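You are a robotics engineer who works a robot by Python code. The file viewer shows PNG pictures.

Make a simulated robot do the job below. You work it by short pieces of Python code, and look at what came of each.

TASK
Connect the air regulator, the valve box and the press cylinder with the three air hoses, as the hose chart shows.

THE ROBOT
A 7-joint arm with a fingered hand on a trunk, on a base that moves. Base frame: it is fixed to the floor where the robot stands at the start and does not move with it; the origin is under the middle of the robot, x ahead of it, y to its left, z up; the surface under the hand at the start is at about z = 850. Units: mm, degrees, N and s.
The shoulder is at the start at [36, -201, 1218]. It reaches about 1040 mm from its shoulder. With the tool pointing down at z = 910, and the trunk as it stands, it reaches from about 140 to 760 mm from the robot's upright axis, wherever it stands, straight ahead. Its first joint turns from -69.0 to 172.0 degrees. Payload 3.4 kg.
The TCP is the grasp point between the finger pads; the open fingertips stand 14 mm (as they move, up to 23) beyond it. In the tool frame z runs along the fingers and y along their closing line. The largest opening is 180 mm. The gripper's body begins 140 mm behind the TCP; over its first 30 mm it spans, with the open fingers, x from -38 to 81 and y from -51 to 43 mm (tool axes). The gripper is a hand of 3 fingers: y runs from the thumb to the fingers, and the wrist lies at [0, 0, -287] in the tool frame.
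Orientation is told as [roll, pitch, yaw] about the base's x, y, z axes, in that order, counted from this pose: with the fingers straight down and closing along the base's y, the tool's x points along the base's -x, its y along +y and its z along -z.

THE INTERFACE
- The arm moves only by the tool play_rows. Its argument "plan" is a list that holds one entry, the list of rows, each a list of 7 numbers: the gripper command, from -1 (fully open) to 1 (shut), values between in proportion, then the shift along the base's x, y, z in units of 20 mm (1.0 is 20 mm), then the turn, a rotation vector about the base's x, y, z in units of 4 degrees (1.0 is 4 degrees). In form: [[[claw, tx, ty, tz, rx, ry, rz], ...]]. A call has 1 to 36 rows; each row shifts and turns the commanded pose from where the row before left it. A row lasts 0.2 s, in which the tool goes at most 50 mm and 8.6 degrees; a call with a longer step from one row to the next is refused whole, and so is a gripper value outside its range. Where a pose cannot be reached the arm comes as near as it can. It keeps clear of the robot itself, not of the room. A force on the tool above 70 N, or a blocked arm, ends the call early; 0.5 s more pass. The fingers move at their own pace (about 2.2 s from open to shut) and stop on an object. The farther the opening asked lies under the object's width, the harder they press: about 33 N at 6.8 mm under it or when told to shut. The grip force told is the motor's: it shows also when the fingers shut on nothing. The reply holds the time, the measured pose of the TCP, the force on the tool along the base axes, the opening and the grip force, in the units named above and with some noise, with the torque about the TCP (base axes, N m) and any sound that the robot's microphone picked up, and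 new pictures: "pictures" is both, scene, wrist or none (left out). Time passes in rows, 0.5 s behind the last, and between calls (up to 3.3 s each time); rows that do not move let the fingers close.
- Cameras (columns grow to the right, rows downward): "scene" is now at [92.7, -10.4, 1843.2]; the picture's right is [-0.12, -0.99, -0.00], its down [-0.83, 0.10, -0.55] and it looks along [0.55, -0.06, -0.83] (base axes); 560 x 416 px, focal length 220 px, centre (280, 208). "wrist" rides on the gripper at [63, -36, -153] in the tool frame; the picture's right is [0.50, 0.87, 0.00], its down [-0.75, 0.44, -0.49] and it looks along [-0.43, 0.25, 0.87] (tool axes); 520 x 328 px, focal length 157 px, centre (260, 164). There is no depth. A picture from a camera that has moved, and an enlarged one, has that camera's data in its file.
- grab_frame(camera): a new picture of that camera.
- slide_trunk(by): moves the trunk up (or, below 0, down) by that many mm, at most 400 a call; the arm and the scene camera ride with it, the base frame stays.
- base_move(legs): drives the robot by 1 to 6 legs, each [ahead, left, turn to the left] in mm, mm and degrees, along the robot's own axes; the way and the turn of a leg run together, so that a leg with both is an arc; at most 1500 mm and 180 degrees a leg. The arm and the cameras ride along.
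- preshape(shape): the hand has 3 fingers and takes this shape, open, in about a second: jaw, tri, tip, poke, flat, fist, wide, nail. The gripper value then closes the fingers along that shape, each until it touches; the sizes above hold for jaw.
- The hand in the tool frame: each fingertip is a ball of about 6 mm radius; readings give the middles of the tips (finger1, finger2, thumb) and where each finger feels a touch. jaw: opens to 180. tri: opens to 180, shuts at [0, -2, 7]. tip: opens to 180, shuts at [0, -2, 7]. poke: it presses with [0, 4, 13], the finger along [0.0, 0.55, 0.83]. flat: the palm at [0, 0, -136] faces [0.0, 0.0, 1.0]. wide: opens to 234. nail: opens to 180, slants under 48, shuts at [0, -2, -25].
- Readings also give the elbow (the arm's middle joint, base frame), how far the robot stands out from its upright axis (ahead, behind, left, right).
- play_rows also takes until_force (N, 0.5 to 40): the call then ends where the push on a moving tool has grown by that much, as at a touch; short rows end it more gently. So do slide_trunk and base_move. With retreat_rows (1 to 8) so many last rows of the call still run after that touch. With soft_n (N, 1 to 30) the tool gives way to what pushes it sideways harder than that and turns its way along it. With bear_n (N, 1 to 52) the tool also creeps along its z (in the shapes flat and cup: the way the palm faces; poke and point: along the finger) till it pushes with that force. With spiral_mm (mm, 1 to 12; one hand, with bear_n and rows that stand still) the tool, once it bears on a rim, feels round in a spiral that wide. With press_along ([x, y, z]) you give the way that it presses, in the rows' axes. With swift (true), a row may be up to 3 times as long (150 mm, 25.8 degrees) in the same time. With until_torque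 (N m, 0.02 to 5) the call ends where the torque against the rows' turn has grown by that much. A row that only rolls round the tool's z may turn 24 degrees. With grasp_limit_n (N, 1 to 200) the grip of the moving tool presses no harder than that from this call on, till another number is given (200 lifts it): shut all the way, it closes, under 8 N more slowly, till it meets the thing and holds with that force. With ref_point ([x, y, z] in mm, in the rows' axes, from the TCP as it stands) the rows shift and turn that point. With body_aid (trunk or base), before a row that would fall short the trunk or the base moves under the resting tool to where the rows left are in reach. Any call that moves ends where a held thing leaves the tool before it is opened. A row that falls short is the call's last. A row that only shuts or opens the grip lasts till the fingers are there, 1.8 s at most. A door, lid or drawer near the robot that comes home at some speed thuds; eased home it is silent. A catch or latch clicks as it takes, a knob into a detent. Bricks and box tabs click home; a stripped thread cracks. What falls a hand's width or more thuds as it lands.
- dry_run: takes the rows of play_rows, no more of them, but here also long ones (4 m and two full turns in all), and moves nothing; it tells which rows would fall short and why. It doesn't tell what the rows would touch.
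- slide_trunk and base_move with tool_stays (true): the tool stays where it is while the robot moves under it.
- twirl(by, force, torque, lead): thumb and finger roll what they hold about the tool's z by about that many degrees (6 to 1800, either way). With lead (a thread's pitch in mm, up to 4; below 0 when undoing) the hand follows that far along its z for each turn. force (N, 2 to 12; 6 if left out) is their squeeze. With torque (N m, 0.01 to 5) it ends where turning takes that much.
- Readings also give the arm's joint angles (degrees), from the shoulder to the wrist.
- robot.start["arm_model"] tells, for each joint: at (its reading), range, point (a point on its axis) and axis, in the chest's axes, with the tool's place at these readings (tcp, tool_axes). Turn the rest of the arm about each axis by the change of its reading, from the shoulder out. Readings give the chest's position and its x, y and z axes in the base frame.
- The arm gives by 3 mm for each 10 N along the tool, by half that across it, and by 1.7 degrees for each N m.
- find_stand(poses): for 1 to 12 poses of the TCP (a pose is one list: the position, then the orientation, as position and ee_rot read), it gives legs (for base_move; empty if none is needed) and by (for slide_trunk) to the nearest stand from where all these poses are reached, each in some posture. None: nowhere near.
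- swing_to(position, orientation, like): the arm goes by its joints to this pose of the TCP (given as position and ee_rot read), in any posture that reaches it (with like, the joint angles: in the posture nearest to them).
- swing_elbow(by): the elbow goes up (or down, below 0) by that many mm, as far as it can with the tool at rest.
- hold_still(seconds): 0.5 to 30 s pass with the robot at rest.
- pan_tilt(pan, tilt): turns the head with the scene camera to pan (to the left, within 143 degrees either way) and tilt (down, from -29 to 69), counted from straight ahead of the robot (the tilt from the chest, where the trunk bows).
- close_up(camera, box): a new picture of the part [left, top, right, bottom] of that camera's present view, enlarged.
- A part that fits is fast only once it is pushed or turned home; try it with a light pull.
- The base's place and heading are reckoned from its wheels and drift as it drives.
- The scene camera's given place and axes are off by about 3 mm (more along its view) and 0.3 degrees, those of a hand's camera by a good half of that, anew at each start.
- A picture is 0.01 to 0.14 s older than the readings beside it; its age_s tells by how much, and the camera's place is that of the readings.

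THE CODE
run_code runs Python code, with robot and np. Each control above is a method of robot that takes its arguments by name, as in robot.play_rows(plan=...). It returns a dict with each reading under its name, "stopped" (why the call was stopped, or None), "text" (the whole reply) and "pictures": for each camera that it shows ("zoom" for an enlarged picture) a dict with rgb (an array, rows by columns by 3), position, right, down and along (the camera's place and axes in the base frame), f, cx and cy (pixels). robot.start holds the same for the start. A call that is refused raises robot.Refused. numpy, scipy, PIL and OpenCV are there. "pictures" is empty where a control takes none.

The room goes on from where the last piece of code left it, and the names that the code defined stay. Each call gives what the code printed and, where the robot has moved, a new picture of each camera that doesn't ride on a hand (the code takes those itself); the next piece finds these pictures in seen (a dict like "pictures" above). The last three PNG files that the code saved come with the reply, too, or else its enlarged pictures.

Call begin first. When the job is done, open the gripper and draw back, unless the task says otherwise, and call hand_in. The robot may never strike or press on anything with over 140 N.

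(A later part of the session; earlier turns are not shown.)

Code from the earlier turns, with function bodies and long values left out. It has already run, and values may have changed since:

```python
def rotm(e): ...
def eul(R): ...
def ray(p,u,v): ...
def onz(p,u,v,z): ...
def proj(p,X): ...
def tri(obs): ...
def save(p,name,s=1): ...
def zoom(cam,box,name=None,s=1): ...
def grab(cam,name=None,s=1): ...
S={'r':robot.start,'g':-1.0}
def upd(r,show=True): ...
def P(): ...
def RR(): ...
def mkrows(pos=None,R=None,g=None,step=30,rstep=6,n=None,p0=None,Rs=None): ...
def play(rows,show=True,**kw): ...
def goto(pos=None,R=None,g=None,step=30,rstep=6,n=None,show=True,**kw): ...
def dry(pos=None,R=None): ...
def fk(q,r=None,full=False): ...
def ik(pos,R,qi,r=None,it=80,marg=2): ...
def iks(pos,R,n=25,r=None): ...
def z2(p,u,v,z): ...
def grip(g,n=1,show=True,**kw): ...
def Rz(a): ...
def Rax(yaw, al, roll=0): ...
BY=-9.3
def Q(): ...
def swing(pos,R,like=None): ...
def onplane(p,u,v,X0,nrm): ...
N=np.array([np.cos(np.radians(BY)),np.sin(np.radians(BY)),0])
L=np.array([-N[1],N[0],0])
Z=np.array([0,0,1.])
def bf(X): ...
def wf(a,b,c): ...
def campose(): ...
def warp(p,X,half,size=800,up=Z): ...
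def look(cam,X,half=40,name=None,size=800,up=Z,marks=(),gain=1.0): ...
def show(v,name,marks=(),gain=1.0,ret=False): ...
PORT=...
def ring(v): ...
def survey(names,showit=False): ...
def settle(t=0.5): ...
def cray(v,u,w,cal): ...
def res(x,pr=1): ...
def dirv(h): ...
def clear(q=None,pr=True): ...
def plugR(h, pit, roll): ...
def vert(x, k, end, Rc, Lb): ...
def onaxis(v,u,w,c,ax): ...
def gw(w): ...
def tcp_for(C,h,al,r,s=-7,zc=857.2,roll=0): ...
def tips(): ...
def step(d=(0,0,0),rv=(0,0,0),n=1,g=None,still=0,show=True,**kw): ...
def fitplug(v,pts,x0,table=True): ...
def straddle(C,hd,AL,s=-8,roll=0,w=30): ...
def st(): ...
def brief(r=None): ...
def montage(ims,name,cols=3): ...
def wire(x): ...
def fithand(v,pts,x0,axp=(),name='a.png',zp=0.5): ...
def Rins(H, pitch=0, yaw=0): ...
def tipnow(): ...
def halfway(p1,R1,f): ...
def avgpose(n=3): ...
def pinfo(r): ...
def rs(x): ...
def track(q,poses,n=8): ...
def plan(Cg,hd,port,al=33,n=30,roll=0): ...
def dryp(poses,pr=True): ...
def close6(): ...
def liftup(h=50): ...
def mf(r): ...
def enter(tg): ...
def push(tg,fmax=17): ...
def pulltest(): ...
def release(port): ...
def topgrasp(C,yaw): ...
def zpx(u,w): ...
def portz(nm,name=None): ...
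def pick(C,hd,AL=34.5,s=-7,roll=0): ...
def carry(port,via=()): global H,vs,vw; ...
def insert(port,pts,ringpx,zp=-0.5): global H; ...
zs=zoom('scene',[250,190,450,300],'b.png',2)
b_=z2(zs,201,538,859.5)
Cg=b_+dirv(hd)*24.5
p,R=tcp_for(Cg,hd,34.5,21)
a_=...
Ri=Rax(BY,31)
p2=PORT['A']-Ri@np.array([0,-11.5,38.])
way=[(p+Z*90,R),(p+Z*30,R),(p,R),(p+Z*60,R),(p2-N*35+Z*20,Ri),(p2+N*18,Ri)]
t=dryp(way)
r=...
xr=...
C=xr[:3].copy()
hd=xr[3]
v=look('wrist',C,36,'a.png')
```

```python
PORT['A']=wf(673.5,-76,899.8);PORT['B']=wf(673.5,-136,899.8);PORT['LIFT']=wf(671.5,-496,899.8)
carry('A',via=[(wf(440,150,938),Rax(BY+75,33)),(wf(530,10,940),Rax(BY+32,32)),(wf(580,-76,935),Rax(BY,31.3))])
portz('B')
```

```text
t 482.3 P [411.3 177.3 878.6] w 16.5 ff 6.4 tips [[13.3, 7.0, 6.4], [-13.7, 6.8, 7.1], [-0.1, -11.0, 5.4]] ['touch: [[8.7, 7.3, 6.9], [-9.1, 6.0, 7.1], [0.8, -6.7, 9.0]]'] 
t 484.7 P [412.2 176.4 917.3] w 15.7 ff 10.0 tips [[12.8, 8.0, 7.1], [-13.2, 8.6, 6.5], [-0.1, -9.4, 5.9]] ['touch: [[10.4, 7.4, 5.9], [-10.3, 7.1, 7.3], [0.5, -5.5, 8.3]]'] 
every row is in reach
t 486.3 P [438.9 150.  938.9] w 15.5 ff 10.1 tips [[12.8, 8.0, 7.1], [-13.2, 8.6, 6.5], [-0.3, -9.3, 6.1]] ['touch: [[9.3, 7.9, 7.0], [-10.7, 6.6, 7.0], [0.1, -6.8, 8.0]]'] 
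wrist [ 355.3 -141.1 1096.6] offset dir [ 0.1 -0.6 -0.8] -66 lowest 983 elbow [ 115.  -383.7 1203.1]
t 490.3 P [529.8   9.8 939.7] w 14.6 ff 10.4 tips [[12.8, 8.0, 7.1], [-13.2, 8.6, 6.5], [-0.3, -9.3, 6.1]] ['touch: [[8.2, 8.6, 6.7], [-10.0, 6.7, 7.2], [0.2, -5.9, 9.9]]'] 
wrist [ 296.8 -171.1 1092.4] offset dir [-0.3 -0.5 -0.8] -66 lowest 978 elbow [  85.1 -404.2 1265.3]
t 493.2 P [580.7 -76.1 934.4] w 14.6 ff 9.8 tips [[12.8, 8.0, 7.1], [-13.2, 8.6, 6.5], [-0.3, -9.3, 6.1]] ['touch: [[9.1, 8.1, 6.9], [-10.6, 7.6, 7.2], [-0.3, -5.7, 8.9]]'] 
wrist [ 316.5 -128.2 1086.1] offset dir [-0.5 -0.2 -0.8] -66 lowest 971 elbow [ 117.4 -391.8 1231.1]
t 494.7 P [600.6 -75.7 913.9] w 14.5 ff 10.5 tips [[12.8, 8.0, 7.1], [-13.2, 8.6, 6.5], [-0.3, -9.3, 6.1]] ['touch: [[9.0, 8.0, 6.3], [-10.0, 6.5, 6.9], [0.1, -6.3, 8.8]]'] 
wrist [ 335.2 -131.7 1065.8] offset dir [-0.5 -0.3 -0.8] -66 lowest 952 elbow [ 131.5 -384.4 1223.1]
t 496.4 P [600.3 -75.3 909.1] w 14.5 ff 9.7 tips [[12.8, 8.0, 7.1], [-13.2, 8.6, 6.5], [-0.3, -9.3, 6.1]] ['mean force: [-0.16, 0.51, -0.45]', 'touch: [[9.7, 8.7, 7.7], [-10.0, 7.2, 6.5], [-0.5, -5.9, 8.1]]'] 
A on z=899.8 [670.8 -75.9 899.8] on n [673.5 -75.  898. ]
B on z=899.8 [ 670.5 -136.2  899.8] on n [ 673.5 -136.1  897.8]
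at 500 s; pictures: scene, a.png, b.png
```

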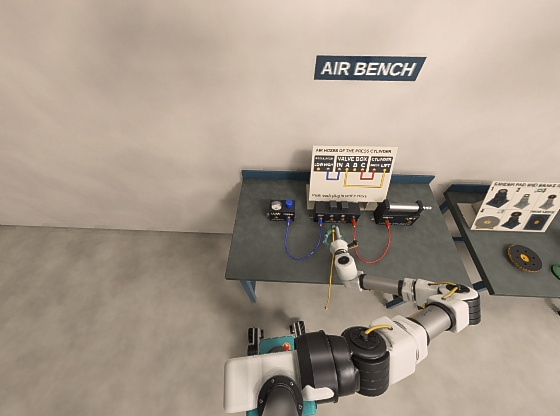

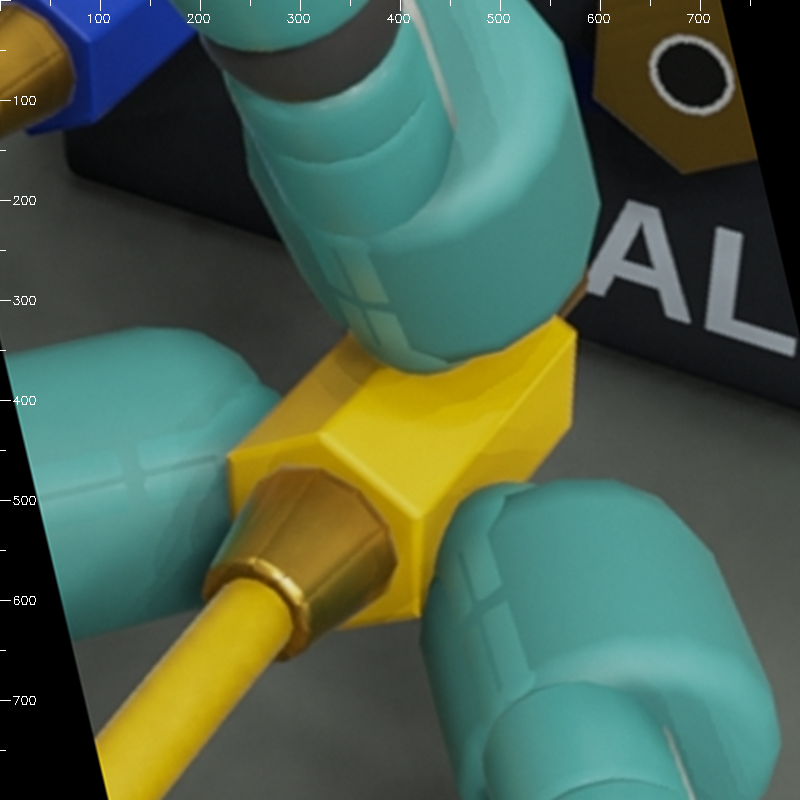

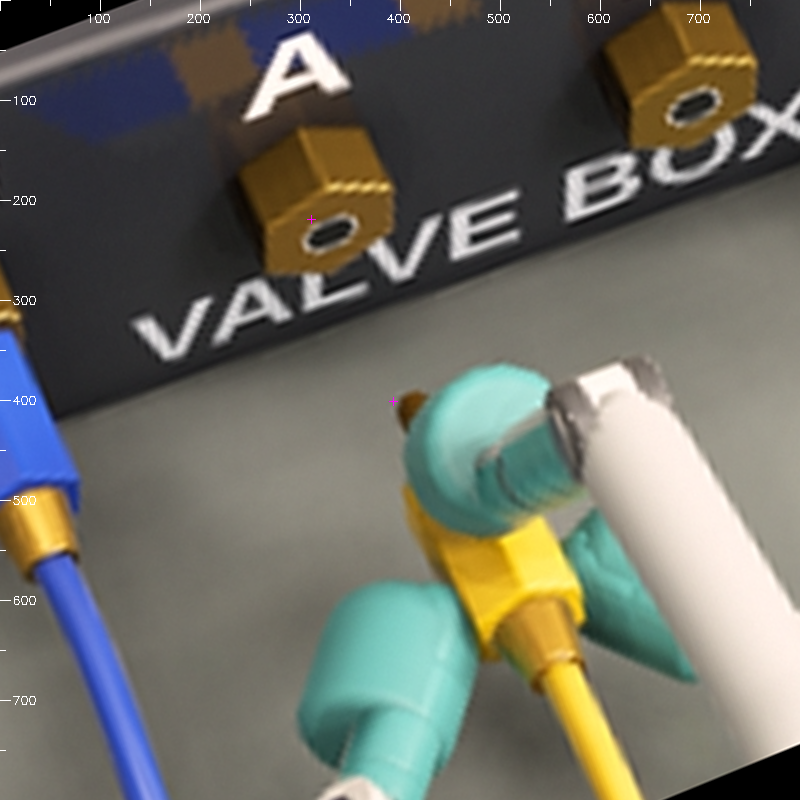

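```python
PORT['A']=wf(671.3,-75.8,899.8)
ok=insert('A',[(-1,-1,229,456),(0,-1,321,433),(1,-1,418,515),(2,-1,418,615),(1,1,576,332),(2,1,573,425)],(691,75),zp=-0.5)
look('wrist',P()+RR()@[0,0,15],36,'b.png');
```

```text
plug [ 590.3 -173.7  898.8  -10.1   -4.2   -3.3] sc 1.004 res 1.4 pinch in plug [-9.   0.3 -0.8] thumb [-1.6 -0.5 15.2]
 tool: c [ 0.1  3.4 14.4] ax [0.015, -0.46, 0.888] alpha 27.4 tip [  0.6 -10.3  41.1]
port in same view [671.3 -75.7 899.4] tip [640.7 -75.8 896.4]
err [-1.3 -0.2  0.7]
err [ 1.4  0.3 -0.4]
tip [664.9 -75.3 899.5] F [-0.7 -0.  -0.3] w 14.7 ff 10.2 ['touch: [[8.1, 7.6, 7.7], [-9.1, 7.4, 6.4], [0.5, -6.0, 7.8]]']
tip [668.4 -76.7 899.9] F [-0.6 -0.  -0. ] w 14.7 ff 10.0 ['touch: [[8.8, 8.1, 6.2], [-8.8, 7.2, 6.2], [0.0, -5.9, 7.2]]']
tip [669.  -76.6 900.7] F [-0.7  0.2 -0.5] w 14.7 ff 10.5 ['touch: [[8.7, 6.8, 6.8], [-8.8, 6.4, 6.8], [0.0, -5.7, 8.3]]']
tip [673.2 -78.  899.9] F [-1.  -0.3 -0.2] w 14.7 ff 9.4 ['touch: [[8.9, 7.2, 7.0], [-8.7, 6.8, 6.6], [0.0, -6.2, 8.3]]']
tip [676.1 -76.2 899. ] F [-1.1  0.6 -0.8] w 14.7 ff 10.3 ['touch: [[8.9, 7.4, 7.1], [-8.8, 7.3, 7.3], [0.2, -5.4, 7.7]]']
tip [675.5 -76.2 900.5] F [-2.3  0.6 -0.5] w 14.7 ff 9.7 ['touch: [[9.2, 7.9, 6.6], [-9.0, 6.8, 7.1], [-0.8, -5.0, 8.7]]']
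depth 4.2
tip [676.8 -76.1 901.5] F [-4.2  0.4 -0.2] w 14.4 ff 13.9 ['touch: [[8.6, 7.7, 5.0], [-10.1, 8.0, 7.4], [0.1, -4.0, 8.4]]']
tip [677.3 -75.  900.4] F [-5.5  0.3 -0.1] w 14.5 ff 13.5 ['touch: [[8.7, 8.4, 5.9], [-10.0, 8.2, 6.7], [-0.1, -4.0, 8.3]]']
tip [681.3 -75.6 901.3] F [-5.1  1.1 -0.5] w 14.4 ff 14.4 ['touch: [[8.6, 7.7, 6.5], [-10.5, 8.6, 6.6], [-0.3, -3.9, 8.0]]']
tip [682.5 -75.1 900.4] F [-5.6  1.5 -0.9] w 15.2 ff 14.5 ['touch: [[8.8, 8.5, 5.5], [-10.2, 8.4, 7.1], [0.9, -3.6, 7.5]]']
tip [683.9 -75.9 900.2] F [-8.8  1.6 -0.3] w 14.6 ff 13.9 ['touch: [[8.9, 8.9, 6.7], [-9.8, 9.5, 7.6], [-0.3, -4.1, 7.6]]']
tip [685.3 -75.5 900.7] F [-9.4  0.8 -0.1] w 14.5 ff 14.0 ['touch: [[9.4, 8.8, 5.6], [-10.1, 9.3, 7.3], [0.0, -4.4, 7.9]]']
tip [686.1 -76.2 899.8] F [-11.5   1.8   0.3] w 14.9 ff 14.2 ['touch: [[8.5, 10.2, 5.3], [-10.6, 9.1, 6.9], [-0.2, -3.3, 6.7]]']
tip [686.3 -75.6 900.5] F [-13.4   0.6   0.6] w 15.0 ff 14.1 ['touch: [[9.7, 10.4, 6.0], [-9.9, 10.4, 6.8], [0.4, -3.7, 7.1]]']
tip [690.6 -75.8 901.3] F [-11.    1.2  -0.2] w 14.2 ff 14.5 ['touch: [[8.7, 10.7, 6.1], [-10.0, 8.6, 6.7], [-0.4, -3.2, 7.7]]', 'heard: snap']
snap
at 529 s; pictures: scene, a.png, b.png
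```

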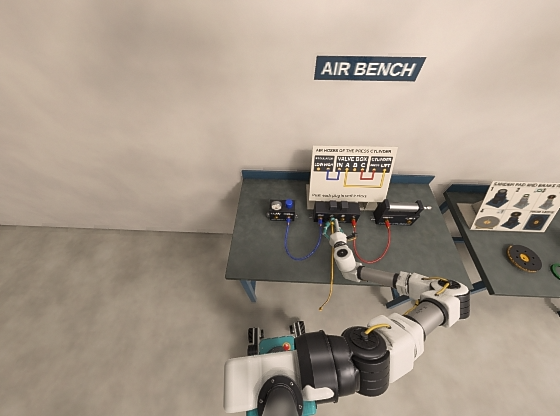

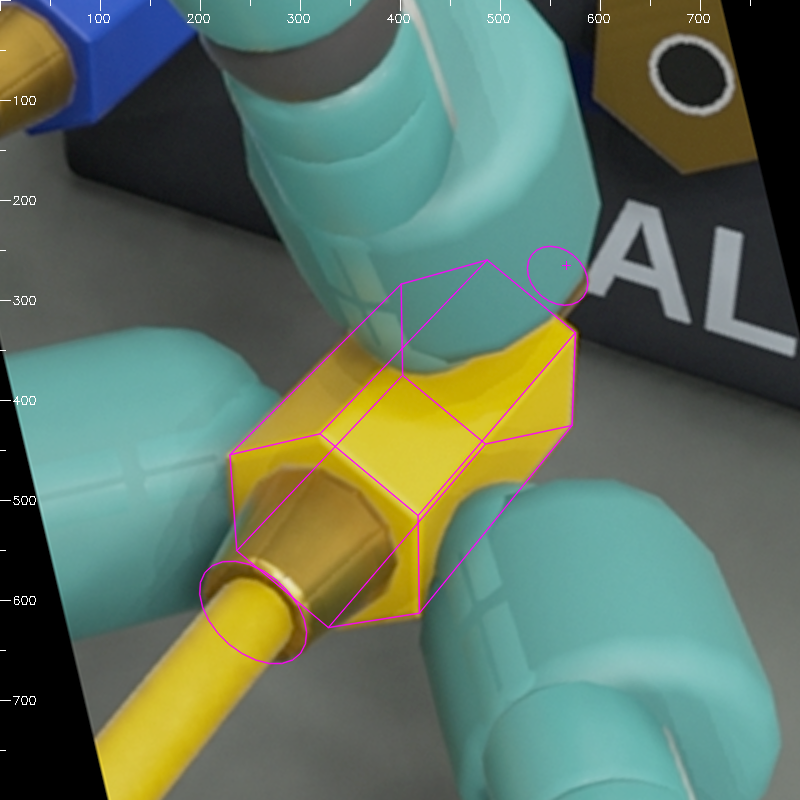

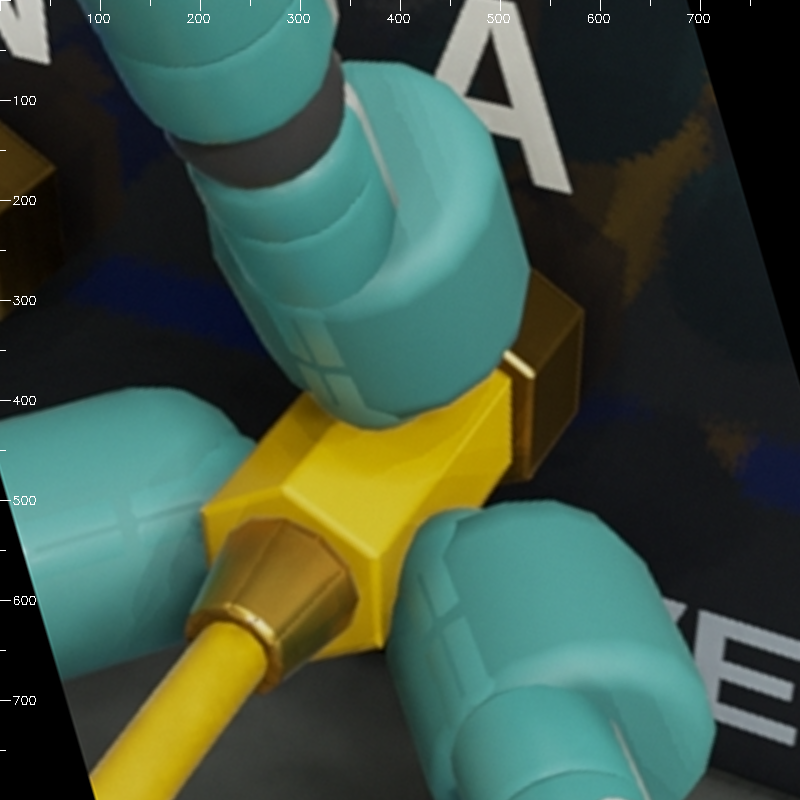

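```python
r=step(-N*5,n=3,still=1,show=False);pinfo(r)
pulltest()
step(N*3,n=2,show=False);grip(gw(33),3,show=False)
r=step(-N*8+Z*25,n=3,still=1,show=False);pinfo(r)
r=step(-N*12,n=2,g=gw(48),still=2,show=False)
look('wrist',PORT['A']-N*12,36,'a.png')
r=step(-N*15+Z*70,n=4,show=False);print(r['joint angles'])
s1=grab('scene');zs=zoom('scene',[270,215,400,330],'b.png',2)
```

```text
tip [689.1 -75.3 900.4] F [-4.2  0.6 -0.5] w 15.7 ff 14.4 ['touch: [[9.6, 9.2, 5.8], [-9.9, 8.4, 7.3], [0.1, -4.6, 6.7]]']
tip [688.8 -75.2 900.7] F [-1.6  1.  -1.1] w 14.6 ff 14.1 ['touch: [[9.4, 9.4, 5.6], [-10.0, 9.0, 7.2], [-0.5, -3.7, 8.6]]']
tip [688.5 -77.  899.8] F [ 2.8  0.9 -2.2] w 14.5 ff 13.8 ['touch: [[9.2, 9.0, 5.7], [-10.1, 8.8, 6.9], [-0.3, -4.6, 7.6]]']
tip [688.2 -77.  899.9] F [ 5.4  0.9 -2.5] w 13.8 ff 14.2 ['touch: [[8.8, 10.2, 6.5], [-9.9, 8.1, 7.2], [-0.8, -3.9, 7.9]]']
tip [687.6 -76.6 901.3] F [ 8.5  1.3 -3.4] w 14.8 ff 14.0 ['touch: [[9.0, 8.5, 6.1], [-10.0, 8.1, 6.9], [0.0, -4.6, 8.7]]']
tip [677.  -75.5 925.5] F [0.  0.5 0.2] w 34.0 ff 0.2 []
[49.1, 79.5, -90.9, 129.0, -17.5, -58.3, -75.2]
at 543 s; pictures: scene, a.png, b.png
```

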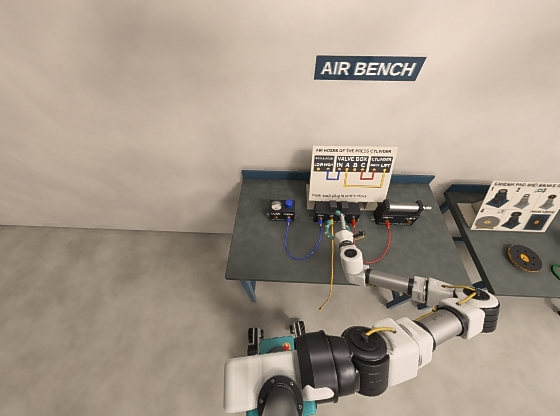

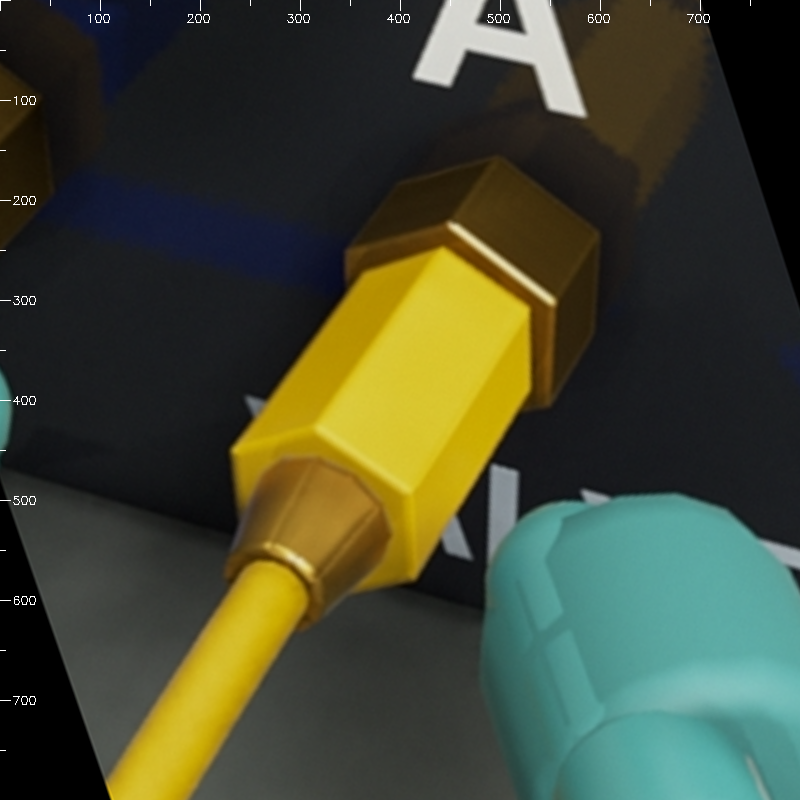

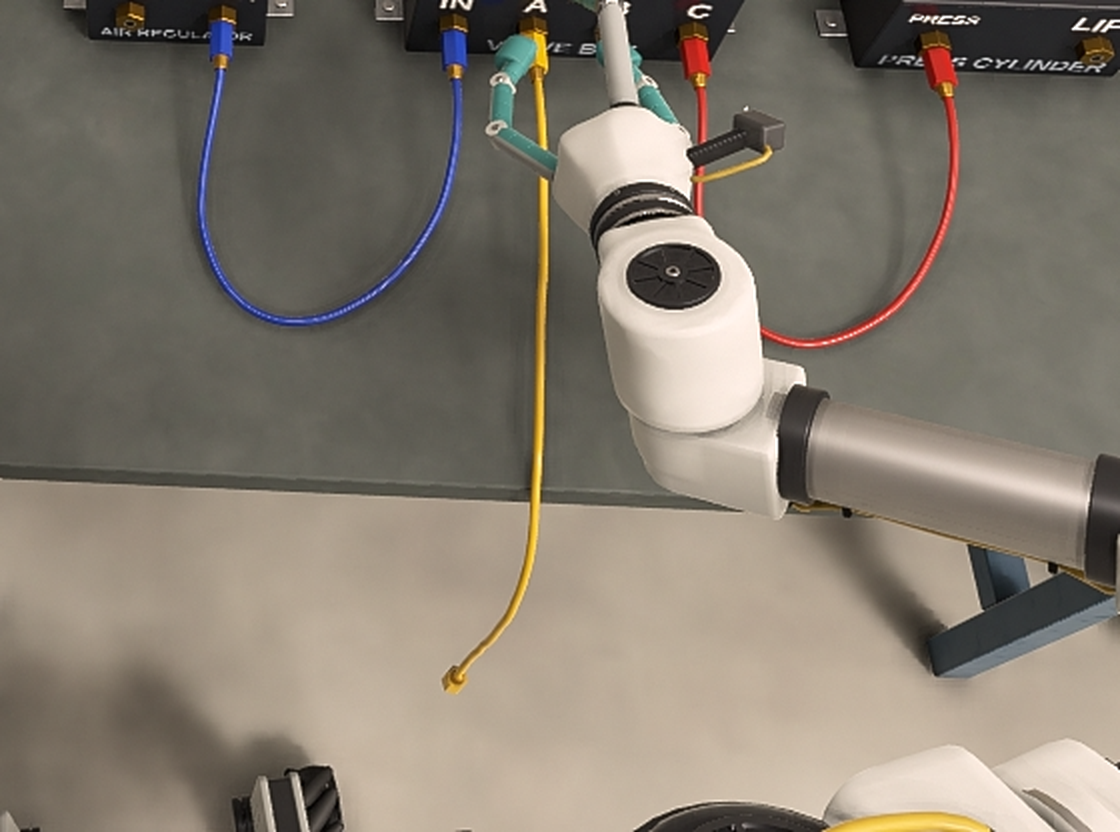

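```python
for u,w_ in ((538,480),(530,560),(510,615),(465,668),(452,682)):
    print([bf(onplane(zs,u/2,w_/2,wf(0,s_,0),L)) for s_ in (-76,-60,-45)])
Xh=onplane(zs,226,341,wf(0,-65,0),L);print(Xh)
vs1=look('scene',Xh,60,'a.png',up=N)
print(S['r']['text'])
```

```text
[array([369.5, -76. , 789.1]), array([348.5, -60. , 863.4]), array([328.8, -45. , 933.1])]
[array([326.3, -76. , 738.2]), array([308.1, -60. , 815.8]), array([291. , -45. , 888.5])]
[array([306.7, -76. , 646.9]), array([289.7, -60. , 730.3]), array([273.8, -45. , 808.5])]
[array([306.7, -76. , 421.4]), array([289.8, -60. , 519.3]), array([273.9, -45. , 611. ])]
[array([307.8, -76. , 343.2]), array([290.8, -60. , 446.1]), array([274.8, -45. , 542.5])]
[ 281.7 -112.   413.9]
time: 543.3
position: [589.4, -174.0, 1005.7]
ee_rot: [-62.8, 0.1, 81.6]
wrist_force: [1.1, -0.3, 0.2]
wrist_torque: [0.01, -0.01, 0.05]
width: 48.7
finger_force: 0.2
shape: jaw
fingertips: [[25.6, 14.9, 6.7], [-26.4, 14.8, 7.0], [-0.3, -30.4, 8.3]]
joint angles: [49.1, 79.5, -90.9, 129.0, -17.5, -58.3, -75.2]
elbow: [114.4, -390.7, 1255.7]
joints allow a turn about the tool's z of: [360.0, -100.0]
trunk travel left (down, up): [-428.0, 114.0]
robot x, y, heading: [18.6, 182.6, -0.3]
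stands out: [603.0, 271.0, 267.0, 653.0]
chest position: [22.5, 174.9, 1323.5]
chest axes: [[0.9999, -0.0067, -0.0095], [0.0068, 1.0, 0.0055], [0.0095, -0.0056, 0.9999]]
head pan, tilt: [-6.6, 56.1]
at 543 s; pictures: a.png
```

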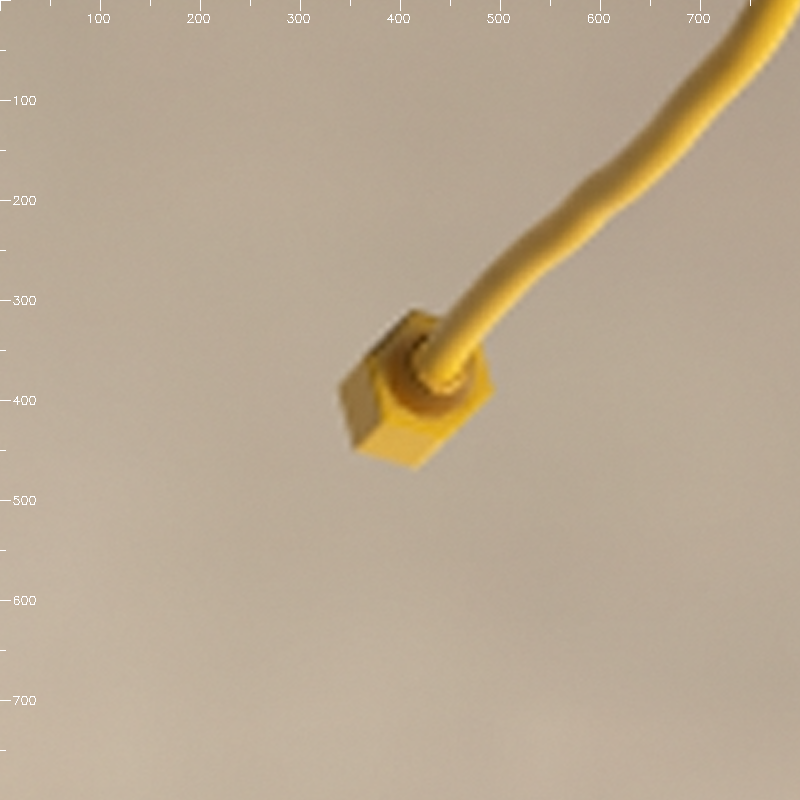

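```python
W4=(wf(560,-496,990),Rax(BY,35))
W3=(wf(400,-480,980),Rax(BY-70,52))
W2=(wf(215,-330,900),Rax(BY-110,78))
W1=(wf(205,-170,680),Rax(BY-150,105))
W0a=(wf(200,-55,540),Rax(BY-180,121))
W0=(wf(275,-50,495),Rax(BY-180,121))
way=[(wf(560,-250,1020),Rax(BY,35)),W4,W3,W2,W1,W0a,W0]
mm,o=track(Q(),way,6);print(mm)
for q in o: print(q,end=' ');clear(q)
dryp(way)
```

```text
2.0
[ 49.2 104.5 -91.1 124.6 -14.6 -28.3 -71.5] wrist [ 280.2 -299.2 1184.6] offset dir [-0.6 -0.2 -0.8] -66 lowest 1071 elbow [ -15.2 -405.1 1363.9]
[ 106.7  110.3 -132.3   81.6  -33.9   16.4  -67.3] wrist [ 240.5 -542.  1154.6] offset dir [-0.6 -0.3 -0.8] -66 lowest 1042 elbow [ -66.1 -393.  1269.2]
[  5.7 117.6 -57.9 125.7  37.2 -53.4 -42.4] wrist [ 284.3 -364.7 1206.2] offset dir [-0.8  0.4 -0.4] -66 lowest 1118 elbow [  37.2 -379.1 1476.4]
[ -2.5 125.5 -68.3 142.   44.5 -33.2  -0.9] wrist [ 188.2 -308.6 1180.6] offset dir [-0.9  0.5 -0. ] -66 lowest 1132 elbow [  56.5 -356.3 1519.9]
[  21.8   85.9 -110.5  116.   -28.9  -28.    95.8] wrist [ 105.4 -227.2  957.2] offset dir [-0.9 -0.4 -0.3] -66 lowest 883 elbow [  45.  -406.2 1263.7]
[   6.8   50.5 -105.4   90.5  -41.3  -59.2  136.9] wrist [ 42.6 -62.7 786. ] offset dir [-0.7 -0.6 -0.4] -66 lowest 703 elbow [  56.8 -301.1 1054. ]
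[  12.    45.4 -103.6   79.   -37.1  -49.7  136.9] wrist [117.5 -69.9 741. ] offset dir [-0.7 -0.6 -0.4] -66 lowest 658 elbow [  86.9 -275.8 1033.8]
every row is in reach
at 543 s; pictures: scene
```

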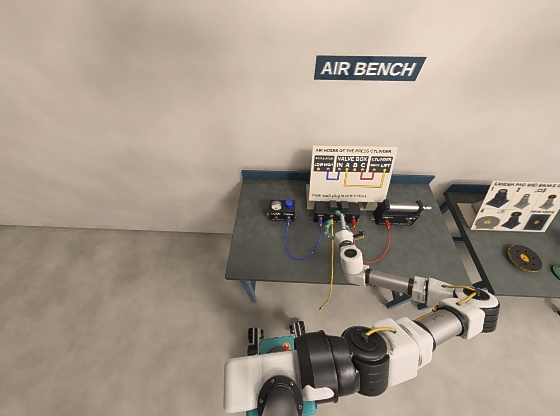

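```python
W2=(wf(215,-390,900),Rax(BY-110,78))
r=goto(*way[0],g=gw(70),step=25,rstep=5,show=False);print(r['stopped'],r['joint angles'])
r=goto(wf(580,-496,945),Rax(BY,31),step=25,rstep=5,show=False);print(r['stopped'],r['joint angles']);clear();settle(1.0)
portz('LIFT')
r=goto(wf(590,-440,940),Rax(BY-20,31),step=25,rstep=5,show=False);settle(1.0);portz('LIFT')
way=[(wf(520,-480,990),Rax(BY-35,40)),W3,W2,W1,W0a,W0]
if 'every' in dryp(way):
    for p_,R_ in way[:4]:
        r=goto(p_,R_,step=25,rstep=5,show=False);print(r['stopped'],r['joint angles'],P()-p_);clear()
        if r['stopped']: break
settle(1.0)
v=look('wrist',wf(285,-50,490),120,'a.png',up=N)
```

```text
None [50.6, 104.9, -92.8, 125.2, -15.8, -28.8, -71.2]
None [146.6, 123.8, -146.1, 71.8, -67.5, 29.8, -58.1]
wrist [ 246.7 -543.5 1094.8] offset dir [-0.5 -0.5 -0.7] -66 lowest 984 elbow [ -52.8 -353.2 1138.1]
LIFT on z=899.8 [ 668.  -494.9  899.8] on n [ 671.5 -493.7  897.1]
LIFT on z=899.8 [ 668.  -495.3  899.8] on n [ 671.5 -495.9  897.2]
would fall short: row 19, 20, 21, 22, 23, 24, 25, 26, 27, 28, 29, 30 (row 19: joint 2, 3 at its end (1 is at the shoulder); short by 6.0 mm and 1.0 degrees; another posture of the arm reaches the last pose; with body_aid the robot looks for a place from which the rows are in reach)
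at 553 s; pictures: scene, a.png
```

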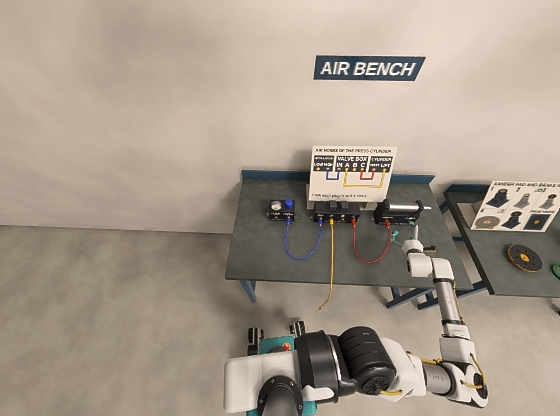

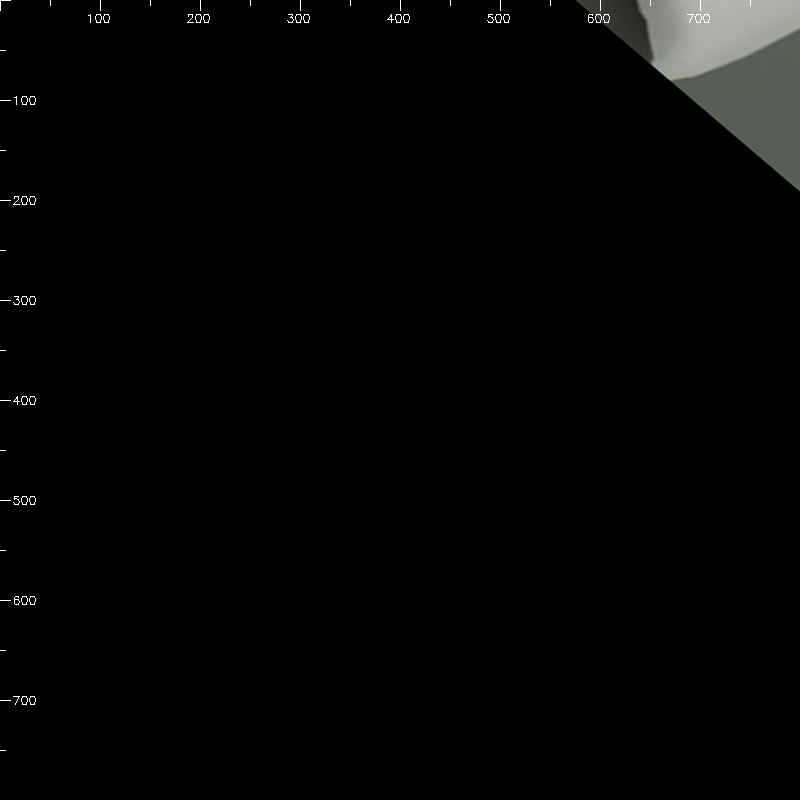

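```python
PORT['LIFT']=wf(668.3,-495,899.6)
way=[(wf(500,-480,1080),Rax(BY-40,45))]
if 'every' in dryp(way):
    r=goto(*way[0],step=25,rstep=5,show=False);print(r['stopped'],r['joint angles'])
    o=iks(wf(230,-450,1000),W2[1],30)
    for a_ in o[:10]: print('   ',round(a_[0]),a_[1],a_[2],track(a_[1],[W2,W1,W0a,W0],5)[0])
```

```text
every row is in reach
None [141.5, 120.8, -118.2, 109.1, -135.6, 77.7, 36.5]
    21 [ 64.4 125.6 -84.6 108.3 -93.1  73.  104.7] [-141.3 -355.4 1409.1] -1
    16 [ 106.   127.4  -98.9  109.  -110.    98.6   99.2] [-163.7 -348.  1258.7] -1
    15 [ 21.3 132.  -73.1 109.  -71.1  43.4  99.8] [ -39.6 -332.  1542.3] -1
    14 [ 68.3  11.5  90.2 130.  108.7  95.4 -19.6] [ 380.7 -134.3 1182.2] -1
    14 [145.2  26.7 110.  130.   72.5  15.9 -20.4] [ 235.2 -227.3 1584.6] 2.0
    14 [  96.   128.  -101.5  130.    72.2  -93.2  -58.5] [-175.  -345.5 1292.6] 2.0
    14 [106.5  14.6 103.3 130.5  95.   55.7 -27. ] [ 389.1 -154.4 1415.5] -1
    14 [ 30.7 131.7 -73.4 130.5  86.8 -49.8 -51.3] [ -74.6 -332.7 1525.7] 2.0
    10 [  5.2 136.6 -72.3 110.4 -55.2  30.6  89.7] [  23.1 -312.4 1578.8] 2.0
    10 [159.9  33.1 104.9 123.6  19.3  11.1  23.9] [ 150.2 -263.2 1603.9] 2.0
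at 555 s; pictures: scene
```

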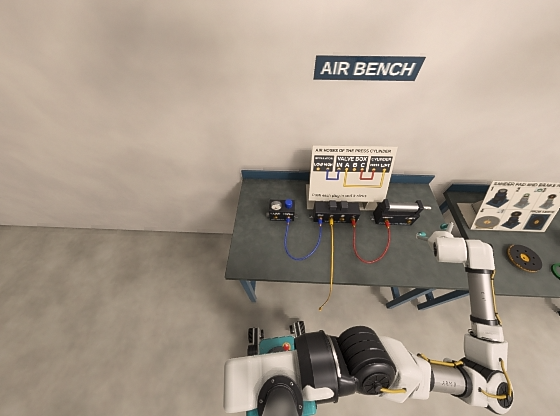

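```python
keep=S['r']
Ri=Rax(BY,30);pL=PORT['LIFT']-Ri@np.array([0,-11,39.])
fw=[(wf(260,-170,680),Rax(BY-150,105)),(wf(240,-330,920),Rax(BY-110,75)),(wf(430,-470,960),Rax(BY-65,45)),(pL-N*35,Ri),(pL+N*18,Ri)]
for dx,dy in ((-190,-140),(-190,-220),(-130,-140),(-250,-200)):
    rr=dict(keep);rr['chest position']=list(np.array(keep['chest position'])+[dx,dy,0]);S['r']=rr
    out=[]
    for m,q,e in iks(W0[0],W0[1],16):
        mm,o=track(q,fw,5)
        if mm>0: out.append((min(m,mm),q,o[-1],e))
    out.sort(key=lambda a:-a[0]);print('==',dx,dy)
    for a_ in out[:4]: print(round(a_[0]),a_[1],'->',a_[2],a_[3])
S['r']=keep
```

```text
== -190 -140
5 [ -0.7  13.  -47.8  64.1 -28.9 -40.6  78.6] -> [ 41.3  64.5 -69.   60.3 -21.6  -2.3 -73. ] [-137.9 -226.3  940.8]
2 [ -8.4 -12.8  -3.9  62.3 -39.2 -27.9  38. ] -> [ 40.5  64.4 -68.1  61.7 -14.3  -3.6 -80.7] [-176.8  -74.8  947. ]
2 [ -8.2 -15.   -0.5  62.3 -39.4 -26.9  34.3] -> [ 40.5  64.4 -68.1  61.7 -14.3  -3.6 -80.7] [-174.6  -62.5  950. ]
2 [ -8.1 -15.6   0.5  62.3 -39.4 -26.6  33.1] -> [ 40.5  64.4 -68.1  61.7 -14.3  -3.6 -80.7] [-173.8  -58.9  951. ]
== -190 -220
5 [ 13.2  13.6 -77.8  60.3 -20.4 -50.1 100. ] -> [ 58.2  66.9 -95.7  72.8 -26.1 -15.5 -57.3] [ -60.9 -303.   951.1]
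2 [ -0.5   2.3 -44.4  57.3 -36.8 -41.9  78.4] -> [ 54.7  66.8 -90.9  73.3 -23.1 -15.7 -62.3] [-134.9 -235.5  936.1]
2 [  37.6   13.7 -124.8   64.6    0.5  -53.7  130.9] -> [  82.    64.2 -129.1   69.9  -43.7  -16.6  -25.1] [  63.  -309.7 1007.9]
2 [ -4.2  -4.5 -30.5  56.2 -43.8 -37.2  69.4] -> [ 54.7  66.8 -90.9  73.3 -23.1 -15.7 -62.3] [-154.2 -195.9  938.7]
== -130 -140
2 [-14.6   2.8 -26.4  69.  -39.9 -34.3  63.7] -> [ 25.6  71.5 -54.9  70.1 -36.7  -3.7 -59.4] [-163.8 -166.7  942.3]
2 [-15.6  -0.6 -21.4  68.9 -40.8 -32.4  58.6] -> [ 25.6  71.5 -55.   70.1 -36.9  -3.7 -59.2] [-168.9 -146.   943.7]
2 [-16.7 -13.   -4.6  68.8 -41.3 -26.2  39.1] -> [ 25.8  71.6 -55.1  69.9 -38.   -3.5 -58. ] [-170.9  -73.3  954.9]
2 [-15.5 -21.    6.5  69.2 -38.5 -22.7  23.5] -> [ 25.8  71.6 -55.1  69.9 -38.   -3.5 -58. ] [-158.7  -27.7  966.9]
== -250 -200
2 [  30.9   14.6 -104.4   55.9   -3.5  -46.5  114.1] -> [ 63.1  57.4 -95.1  50.  -61.1  -0.9 -21.8] [ -26.1 -290.9  990. ]
2 [  32.9   14.5 -108.6   56.2   -1.8  -46.5  116.9] -> [ 63.1  57.4 -95.1  50.  -61.3  -0.9 -21.6] [ -16.6 -290.8  995.5]
2 [  8.5   4.1 -50.   50.9 -28.  -40.3  79.1] -> [ 54.4  57.4 -84.9  57.9 -11.9  -8.4 -76.5] [-136.9 -225.7  943. ]
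2 [  7.1   2.  -44.8  50.3 -30.7 -39.2  75.8] -> [ 54.4  57.4 -84.9  57.9 -11.9  -8.4 -76.5] [-144.3 -213.9  941.8]
at 555 s; pictures: none, as the robot has not moved
```

```python
for dx,dy in ((-190,-140),(-190,-40)):
    rr=dict(keep);rr['chest position']=list(np.array(keep['chest position'])+[dx,dy,0]);S['r']=rr
    print('==',dx,dy)
    oo=iks(W0[0],W0[1],16)
    for m,q,e in oo[:3]:
        mm,o=track(q,fw,5);print(round(m),mm,q,e)
        for q_ in o: print('      ',q_)
S['r']=keep
```

```text
== -190 -140
46 10.947636120329946 [ 12.5  22.9 -77.   65.9 -19.6 -46.2 100.3] [ -68.5 -284.2  964.2]
       [ 30.3  60.5 -85.6 114.3  25.5 -52.   52.7]
       [ 62.   77.9 -82.6 133.1  70.3 -94.5  -4.5]
       [ 66.2  70.7 -92.4 111.8  33.6 -94.3 -56.1]
       [ 34.7  72.2 -65.   68.  -52.5  -3.  -40.5]
       [ 40.1  63.7 -62.9  55.3 -52.9   3.8 -45.2]
42 9.24284431799299 [  5.2  18.8 -62.1  64.9 -24.4 -43.7  89.6] [-105.9 -260.   950.5]
       [ 16.7  57.7 -68.1 114.4  26.1 -56.8  44.1]
       [ 45.7  76.5 -64.7 133.   68.7 -98.4  -5.8]
       [ 53.1  69.6 -76.8 111.2  30.3 -96.9 -60.1]
       [ 30.8  71.6 -61.3  70.1 -37.7  -4.9 -56.6]
       [ 41.8  64.4 -68.3  57.8 -35.4   0.2 -59.7]
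36 5.126168432437794 [ -0.6  13.2 -48.1  64.1 -28.8 -40.7  78.8] [-137.3 -227.1  941. ]
       [  4.9  52.2 -51.9 114.3  25.8 -62.1  34.8]
       [  31.9   73.8  -49.   132.8   66.7 -102.8   -7.4]
       [ 44.   67.8 -65.4 110.7  27.4 -98.9 -63.6]
       [ 27.4  70.9 -57.4  71.9 -26.8  -6.4 -69. ]
       [ 41.3  64.5 -69.   60.2 -21.9  -2.2 -72.8]
== -190 -40
54 18.86116985339234 [  7.4  30.7 -67.2  67.8 -20.6 -37.6  95.2] [ -98.5 -234.2  979. ]
       [ 29.8  69.6 -84.4 110.5  32.8 -41.   43.4]
       [ 58.3  86.2 -79.  125.1  70.5 -88.5 -19.6]
       [ 59.7  76.1 -84.6 102.4  32.7 -83.  -65.9]
       [ 25.2  63.1 -40.5  48.7 -34.4  14.  -73.9]
       [ 41.1  53.2 -46.8  28.5 -36.5  22.  -78.5]
49 18.89743363812984 [  0.8  25.8 -52.9  67.5 -22.  -35.8  83. ] [-130.8 -207.4  963.6]
       [ 16.8  67.7 -67.9 110.7  34.3 -45.   37. ]
       [ 43.   85.8 -63.  125.1  70.  -89.7 -20. ]
       [ 47.1  74.8 -69.4 102.   30.4 -85.  -68.9]
       [ 27.2  64.8 -47.3  50.9 -22.9  11.4 -80.9]
       [ 42.7  55.  -56.3  30.7 -24.8  19.6 -82.3]
44 2.0 [  26.8   35.1 -103.    68.6  -16.3  -40.9  121.6] [ -11.4 -259.9 1019.8]
       [  65.4   67.6 -129.1  109.1   24.8  -30.8   63.4]
       [ 115.    84.9 -138.3  125.3   72.4  -84.   -18.2]
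       [ 109.4   71.7 -145.   103.8   41.   -73.4  -53.9]
       [ 22.1  59.3 -26.7  46.  -53.6  19.1 -64.8]
       [ 39.2  50.  -30.2  25.8 -55.1  26.  -74.5]
at 555 s; pictures: none, as the robot has not moved
```

```python
r=robot.pan_tilt(pan=-140,tilt=55);save(r['pictures']['scene'],'a.png')
r=robot.pan_tilt(pan=140,tilt=55);save(r['pictures']['scene'],'b.png')
r=upd(robot.pan_tilt(pan=-15,tilt=58),False)
```

```text
at 565 s; pictures: scene, a.png, b.png
```

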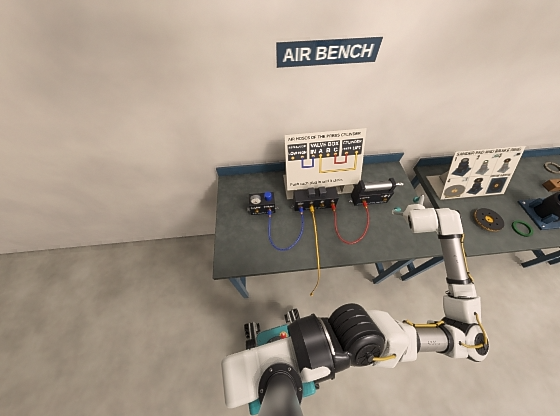

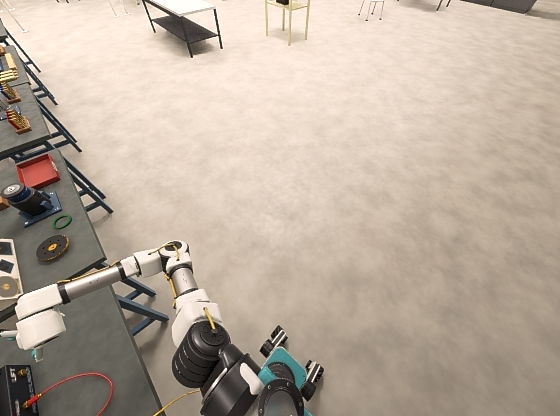

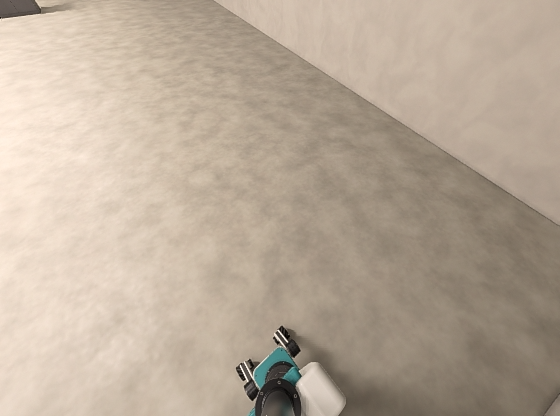

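```python
r=upd(robot.base_move(legs=[[-175,-115,0]]));print(r['robot x, y, heading']);settle(1.0)
pS=wf(330,-450,1060);RS=Rax(BY-85,55)
o=iks(pS,RS,30)
for a_ in o[:10]: print('   ',round(a_[0]),a_[1],a_[2])
```

```text
t 567.3 stop None pos [235.2, -671.2, 1077.4] rot [-44.9, 0.1, 40.5] F [-0.1, 0.4, -0.5] T [-0.02, 0.01, 0.01] w 70.7 ff 0.1 q [141.5, 120.6, -118.3, 109.0, -135.8, 77.7, 36.7]
[-157.9, 67.0, -0.7]
    16 [-45.  104.7  31.3 125.7  67.  -99.1 -39.4] [ -46.8 -508.8 1380.5]
    12 [130.8 -10.8 132.3 123.3  42.6  11.1  27.9] [ 162.1  -94.8 1554.2]
    12 [-27.3 135.1  -4.1 126.4  80.6 -66.4 -31. ] [   7.9 -415.6 1545.8]
    12 [ 121.9   78.5 -133.5  125.6   64.6 -103.4  -41.2] [ -50.5 -513.1 1353.5]
    11 [135.2  -4.  135.6 116.2   1.3  13.7  64.5] [ 146.2 -139.  1577.8]
    8 [ -58.   101.5   46.4  125.6   64.7 -103.3  -41.1] [ -50.4 -513.  1353.8]
    7 [137.7   0.7 140.  111.8 -21.   17.9  84.6] [ 134.9 -168.5 1588.4]
    7 [137.8   0.8 140.2 111.7 -21.6  18.   85.1] [ 134.5 -169.4 1588.7]
    6 [  39.1   -3.9   28.9  106.1  -57.9 -109.  -145.6] [ 119.7 -130.  1039.4]
    6 [-27.9 141.2  -7.5 126.5  82.9 -59.8 -30. ] [  23.  -386.6 1567.9]
at 568 s; pictures: scene
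```

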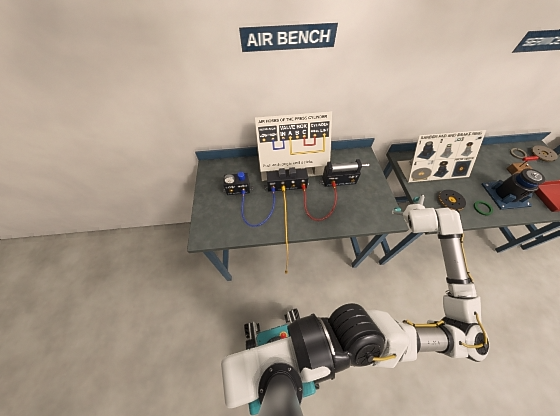

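```python
vs2=look('scene',wf(285,-50,490),70,'a.png')
pS=wf(210,-520,990);RS=Rax(BY-100,75)
o=iks(pS,RS,30)
for a_ in o[:10]: print('   ',round(a_[0]),a_[1],a_[2],track(a_[1],[fw[1],fw[0],W0a,W0],5)[0])
```

```text
30 [  68.3  103.2  -78.2  105.3 -102.1   85.1  113.2] [-197.3 -521.  1347.5] -1
    20 [145.6  24.9 127.  118.4   8.9  12.9  45.7] [  63.5 -328.  1588.3] -1
    17 [ 76.1 104.7 -89.7 126.9  73.3 -87.3 -46.9] [-211.5 -519.3 1336.7] 10.903272591911048
    15 [152.5  32.7 131.8 110.8 -30.6  20.6  81.2] [  18.9 -370.2 1585.9] -1
    13 [-14.9 134.  -40.3 106.3 -63.5  37.3 106.3] [ -56.1 -432.8 1557.7] -1
    11 [ -50.4   70.1   48.3  126.4   65.4 -103.6  -52.4] [-217.5 -508.3 1234.8] -1
    11 [ -55.1   71.2   51.7  126.5   66.4 -101.7  -51.6] [-218.3 -510.8 1246.9] -1
    10 [  57.3   -2.7   67.2  106.1  -65.6 -101.5 -162.5] [ 186.8 -152.8 1122. ] -1
    8 [ 52.   -2.5  72.4 126.2 116.8 107.2  -0.8] [ 165.2 -155.  1090.2] -1
    7 [ -40.2   66.9   41.6  126.2   62.5 -108.3  -54.6] [-214.  -500.5 1204.7] -1
at 568 s; pictures: a.png
```

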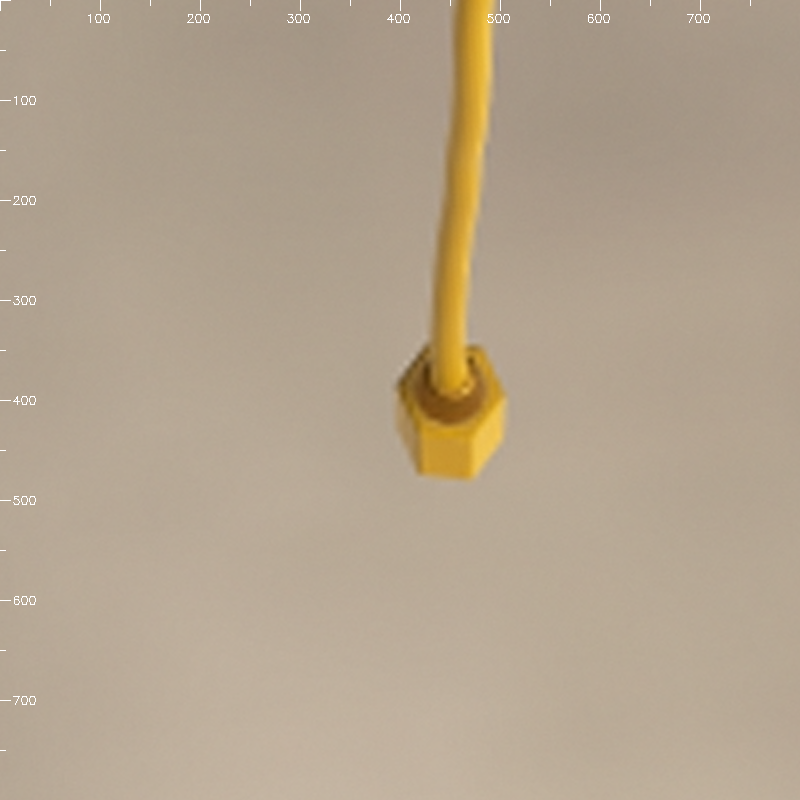

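```python
Xh,e=tri([(vs1,413,390),(vs2,450,412)]);print(bf(Xh),e)
r=swing(pS,RS,[50,106,-66,127,74,-82,-47]);settle(1.0);clear()
Rh=Rax(BY-180,120)
way=[(wf(220,-330,900),Rax(BY-112,78)),(wf(190,-170,690),Rax(BY-150,105)),(Xh-N*80+Z*35,Rh),(Xh+Z*5-N*5,Rh)]
if 'every' in dryp(way):
    for p_,R_ in way[:3]:
        r=goto(p_,R_,g=gw(80),step=25,rstep=5,show=False);print(r['stopped'],r['joint angles'],P()-p_);clear()
        if r['stopped']: break
    settle(1.0)
    v1=look('wrist',Xh,50,'a.png',marks=[Xh])
```

```text
[290.3 -60.  457.9] [np.float64(0.07775004203526988), np.float64(0.0777500420353211)]
t 574.3 stop None pos [122.3, -546.2, 989.4] rot [-14.9, -0.3, -19.2] F [-0.4, -0.6, 0.3] T [0.0, -0.04, 0.0] w 70.8 ff 0.1 q [42.3, 107.7, -57.7, 106.7, -95.9, 77.8, 114.2]
wrist [ 144.7 -474.9 1269. ] offset dir [ 0.1 -1.   0.2] -66 lowest 1211 elbow [-190.5 -515.4 1384.9]
would fall short: row 21, 22, 23, 27, 28, 29, 30, 31, 32 (row 21: joint 5, 7 at its end (1 is at the shoulder); short by 28.0 mm and 5.0 degrees; another posture of the arm reaches the last pose; with body_aid the robot looks for a place from which the rows are in reach)
at 575 s; pictures: scene
```

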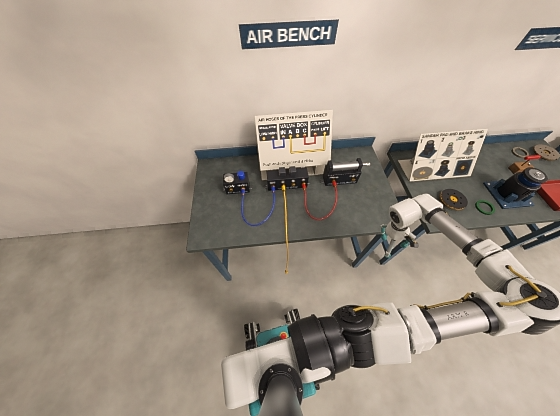

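```python
way=[(wf(150,-420,760),Rax(BY-115,88))]
if 'every' in dryp(way):
    r=goto(*way[0],step=25,rstep=5,show=False);print(r['stopped'],r['joint angles']);clear()
pS=wf(170,-260,660);RS=Rax(BY-150,105)
o=iks(pS,RS,30)
for a_ in o[:10]: print('   ',round(a_[0]),a_[1],a_[2],track(a_[1],[(Xh-N*80+Z*35,Rh),(Xh,Rh)]+fw,5)[0])
```

```text
every row is in reach
None [29.6, 94.5, -76.7, 104.8, -102.4, 44.7, 140.4]
wrist [  81.9 -430.4 1051.7] offset dir [ 0.3 -1.   0. ] -66 lowest 1003 elbow [-139.1 -525.7 1315.5]
    29 [  43.9   75.9 -117.9  115.2    3.2  -32.5   73.4] [ -73.2 -506.  1214.5] 9.712569278953936
    28 [  36.1   76.4 -108.9  115.6    5.1  -33.3   69.7] [ -84.1 -506.4 1209.2] 10.488753372417506
    28 [ 16.6  76.2 -86.6 116.5   9.5 -35.5  61.2] [-109.8 -505.4 1195.6] 10.567962906942569
    26 [-27.2   8.7  11.  118.3  19.2 -78.7 -27.2] [-290.9 -200.8  963.7] 2.0
    25 [-29.8  16.5   6.  118.7  21.8 -74.8 -19.1] [-301.  -248.7  980.2] 2.0
    25 [-32.3  27.4  -0.7 119.1  24.3 -68.7  -8.1] [-301.9 -313.2 1009.1] 2.0
    25 [-31.8  53.2 -19.6 119.2  24.3 -53.   19.4] [-247.1 -439.1 1094.8] 2.0
    25 [-33.3  35.1  -5.6 119.3  25.2 -64.2  -0.2] [-293.5 -355.5 1032.7] 2.0
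    21 [-22.3  -1.8  18.7 117.4  14.6 -83.5 -38.9] [-262.6 -134.4  947.9] 2.0
    10 [ -32.2   38.9    7.8  106.8 -137.4   61.   161.8] [-277.9 -382.1 1046.7] -1
at 578 s; pictures: scene
```

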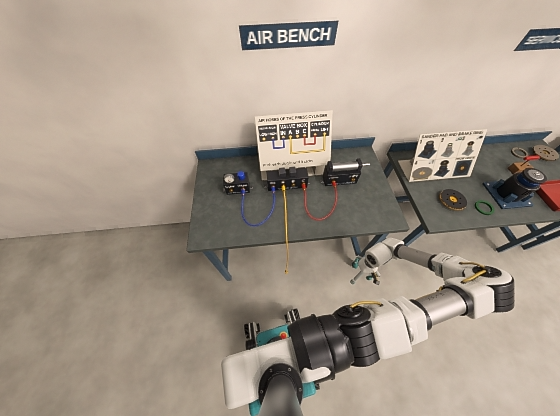

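```python
pS=wf(130,-290,680)
qS,ok=ik(pS,RS,[25,78,-95,116,7,-34,65]);print(qS,ok)
for t in np.linspace(0,1,6): print(bf(fk(Q()+(qS-Q())*t)[0]))
r=swing(pS,RS,qS);settle(1.0);clear()
way=[(Xh-N*110+Z*80-L*60,Rax(BY-172,116)),(Xh-N*80+Z*35,Rh),(Xh+Z*5-N*5,Rh)]
t=dryp(way+fw)
```

```text
[ 19.8  83.2 -96.  119.1  -1.2 -30.8  71. ] True
[ 147.  -420.   764.9]
[ 151.  -293.   765.9]
[ 176.9 -220.   779.3]
[ 202.8 -206.   772.6]
[ 195.9 -237.3  734. ]
[ 129.9 -290.   680. ]
t 581.4 stop None pos [81.1, -306.4, 680.4] rot [14.8, 0.1, -69.5] F [0.4, 0.1, 0.7] T [0.03, -0.02, 0.0] w 70.8 ff 0.1 q [19.9, 83.2, -96.5, 119.2, -2.0, -31.0, 71.9]
wrist [  10.2 -333.   957.8] offset dir [-1.  -0.  -0.2] -66 lowest 885 elbow [-123.5 -517.6 1240. ]
every row is in reach
at 582 s; pictures: scene
```

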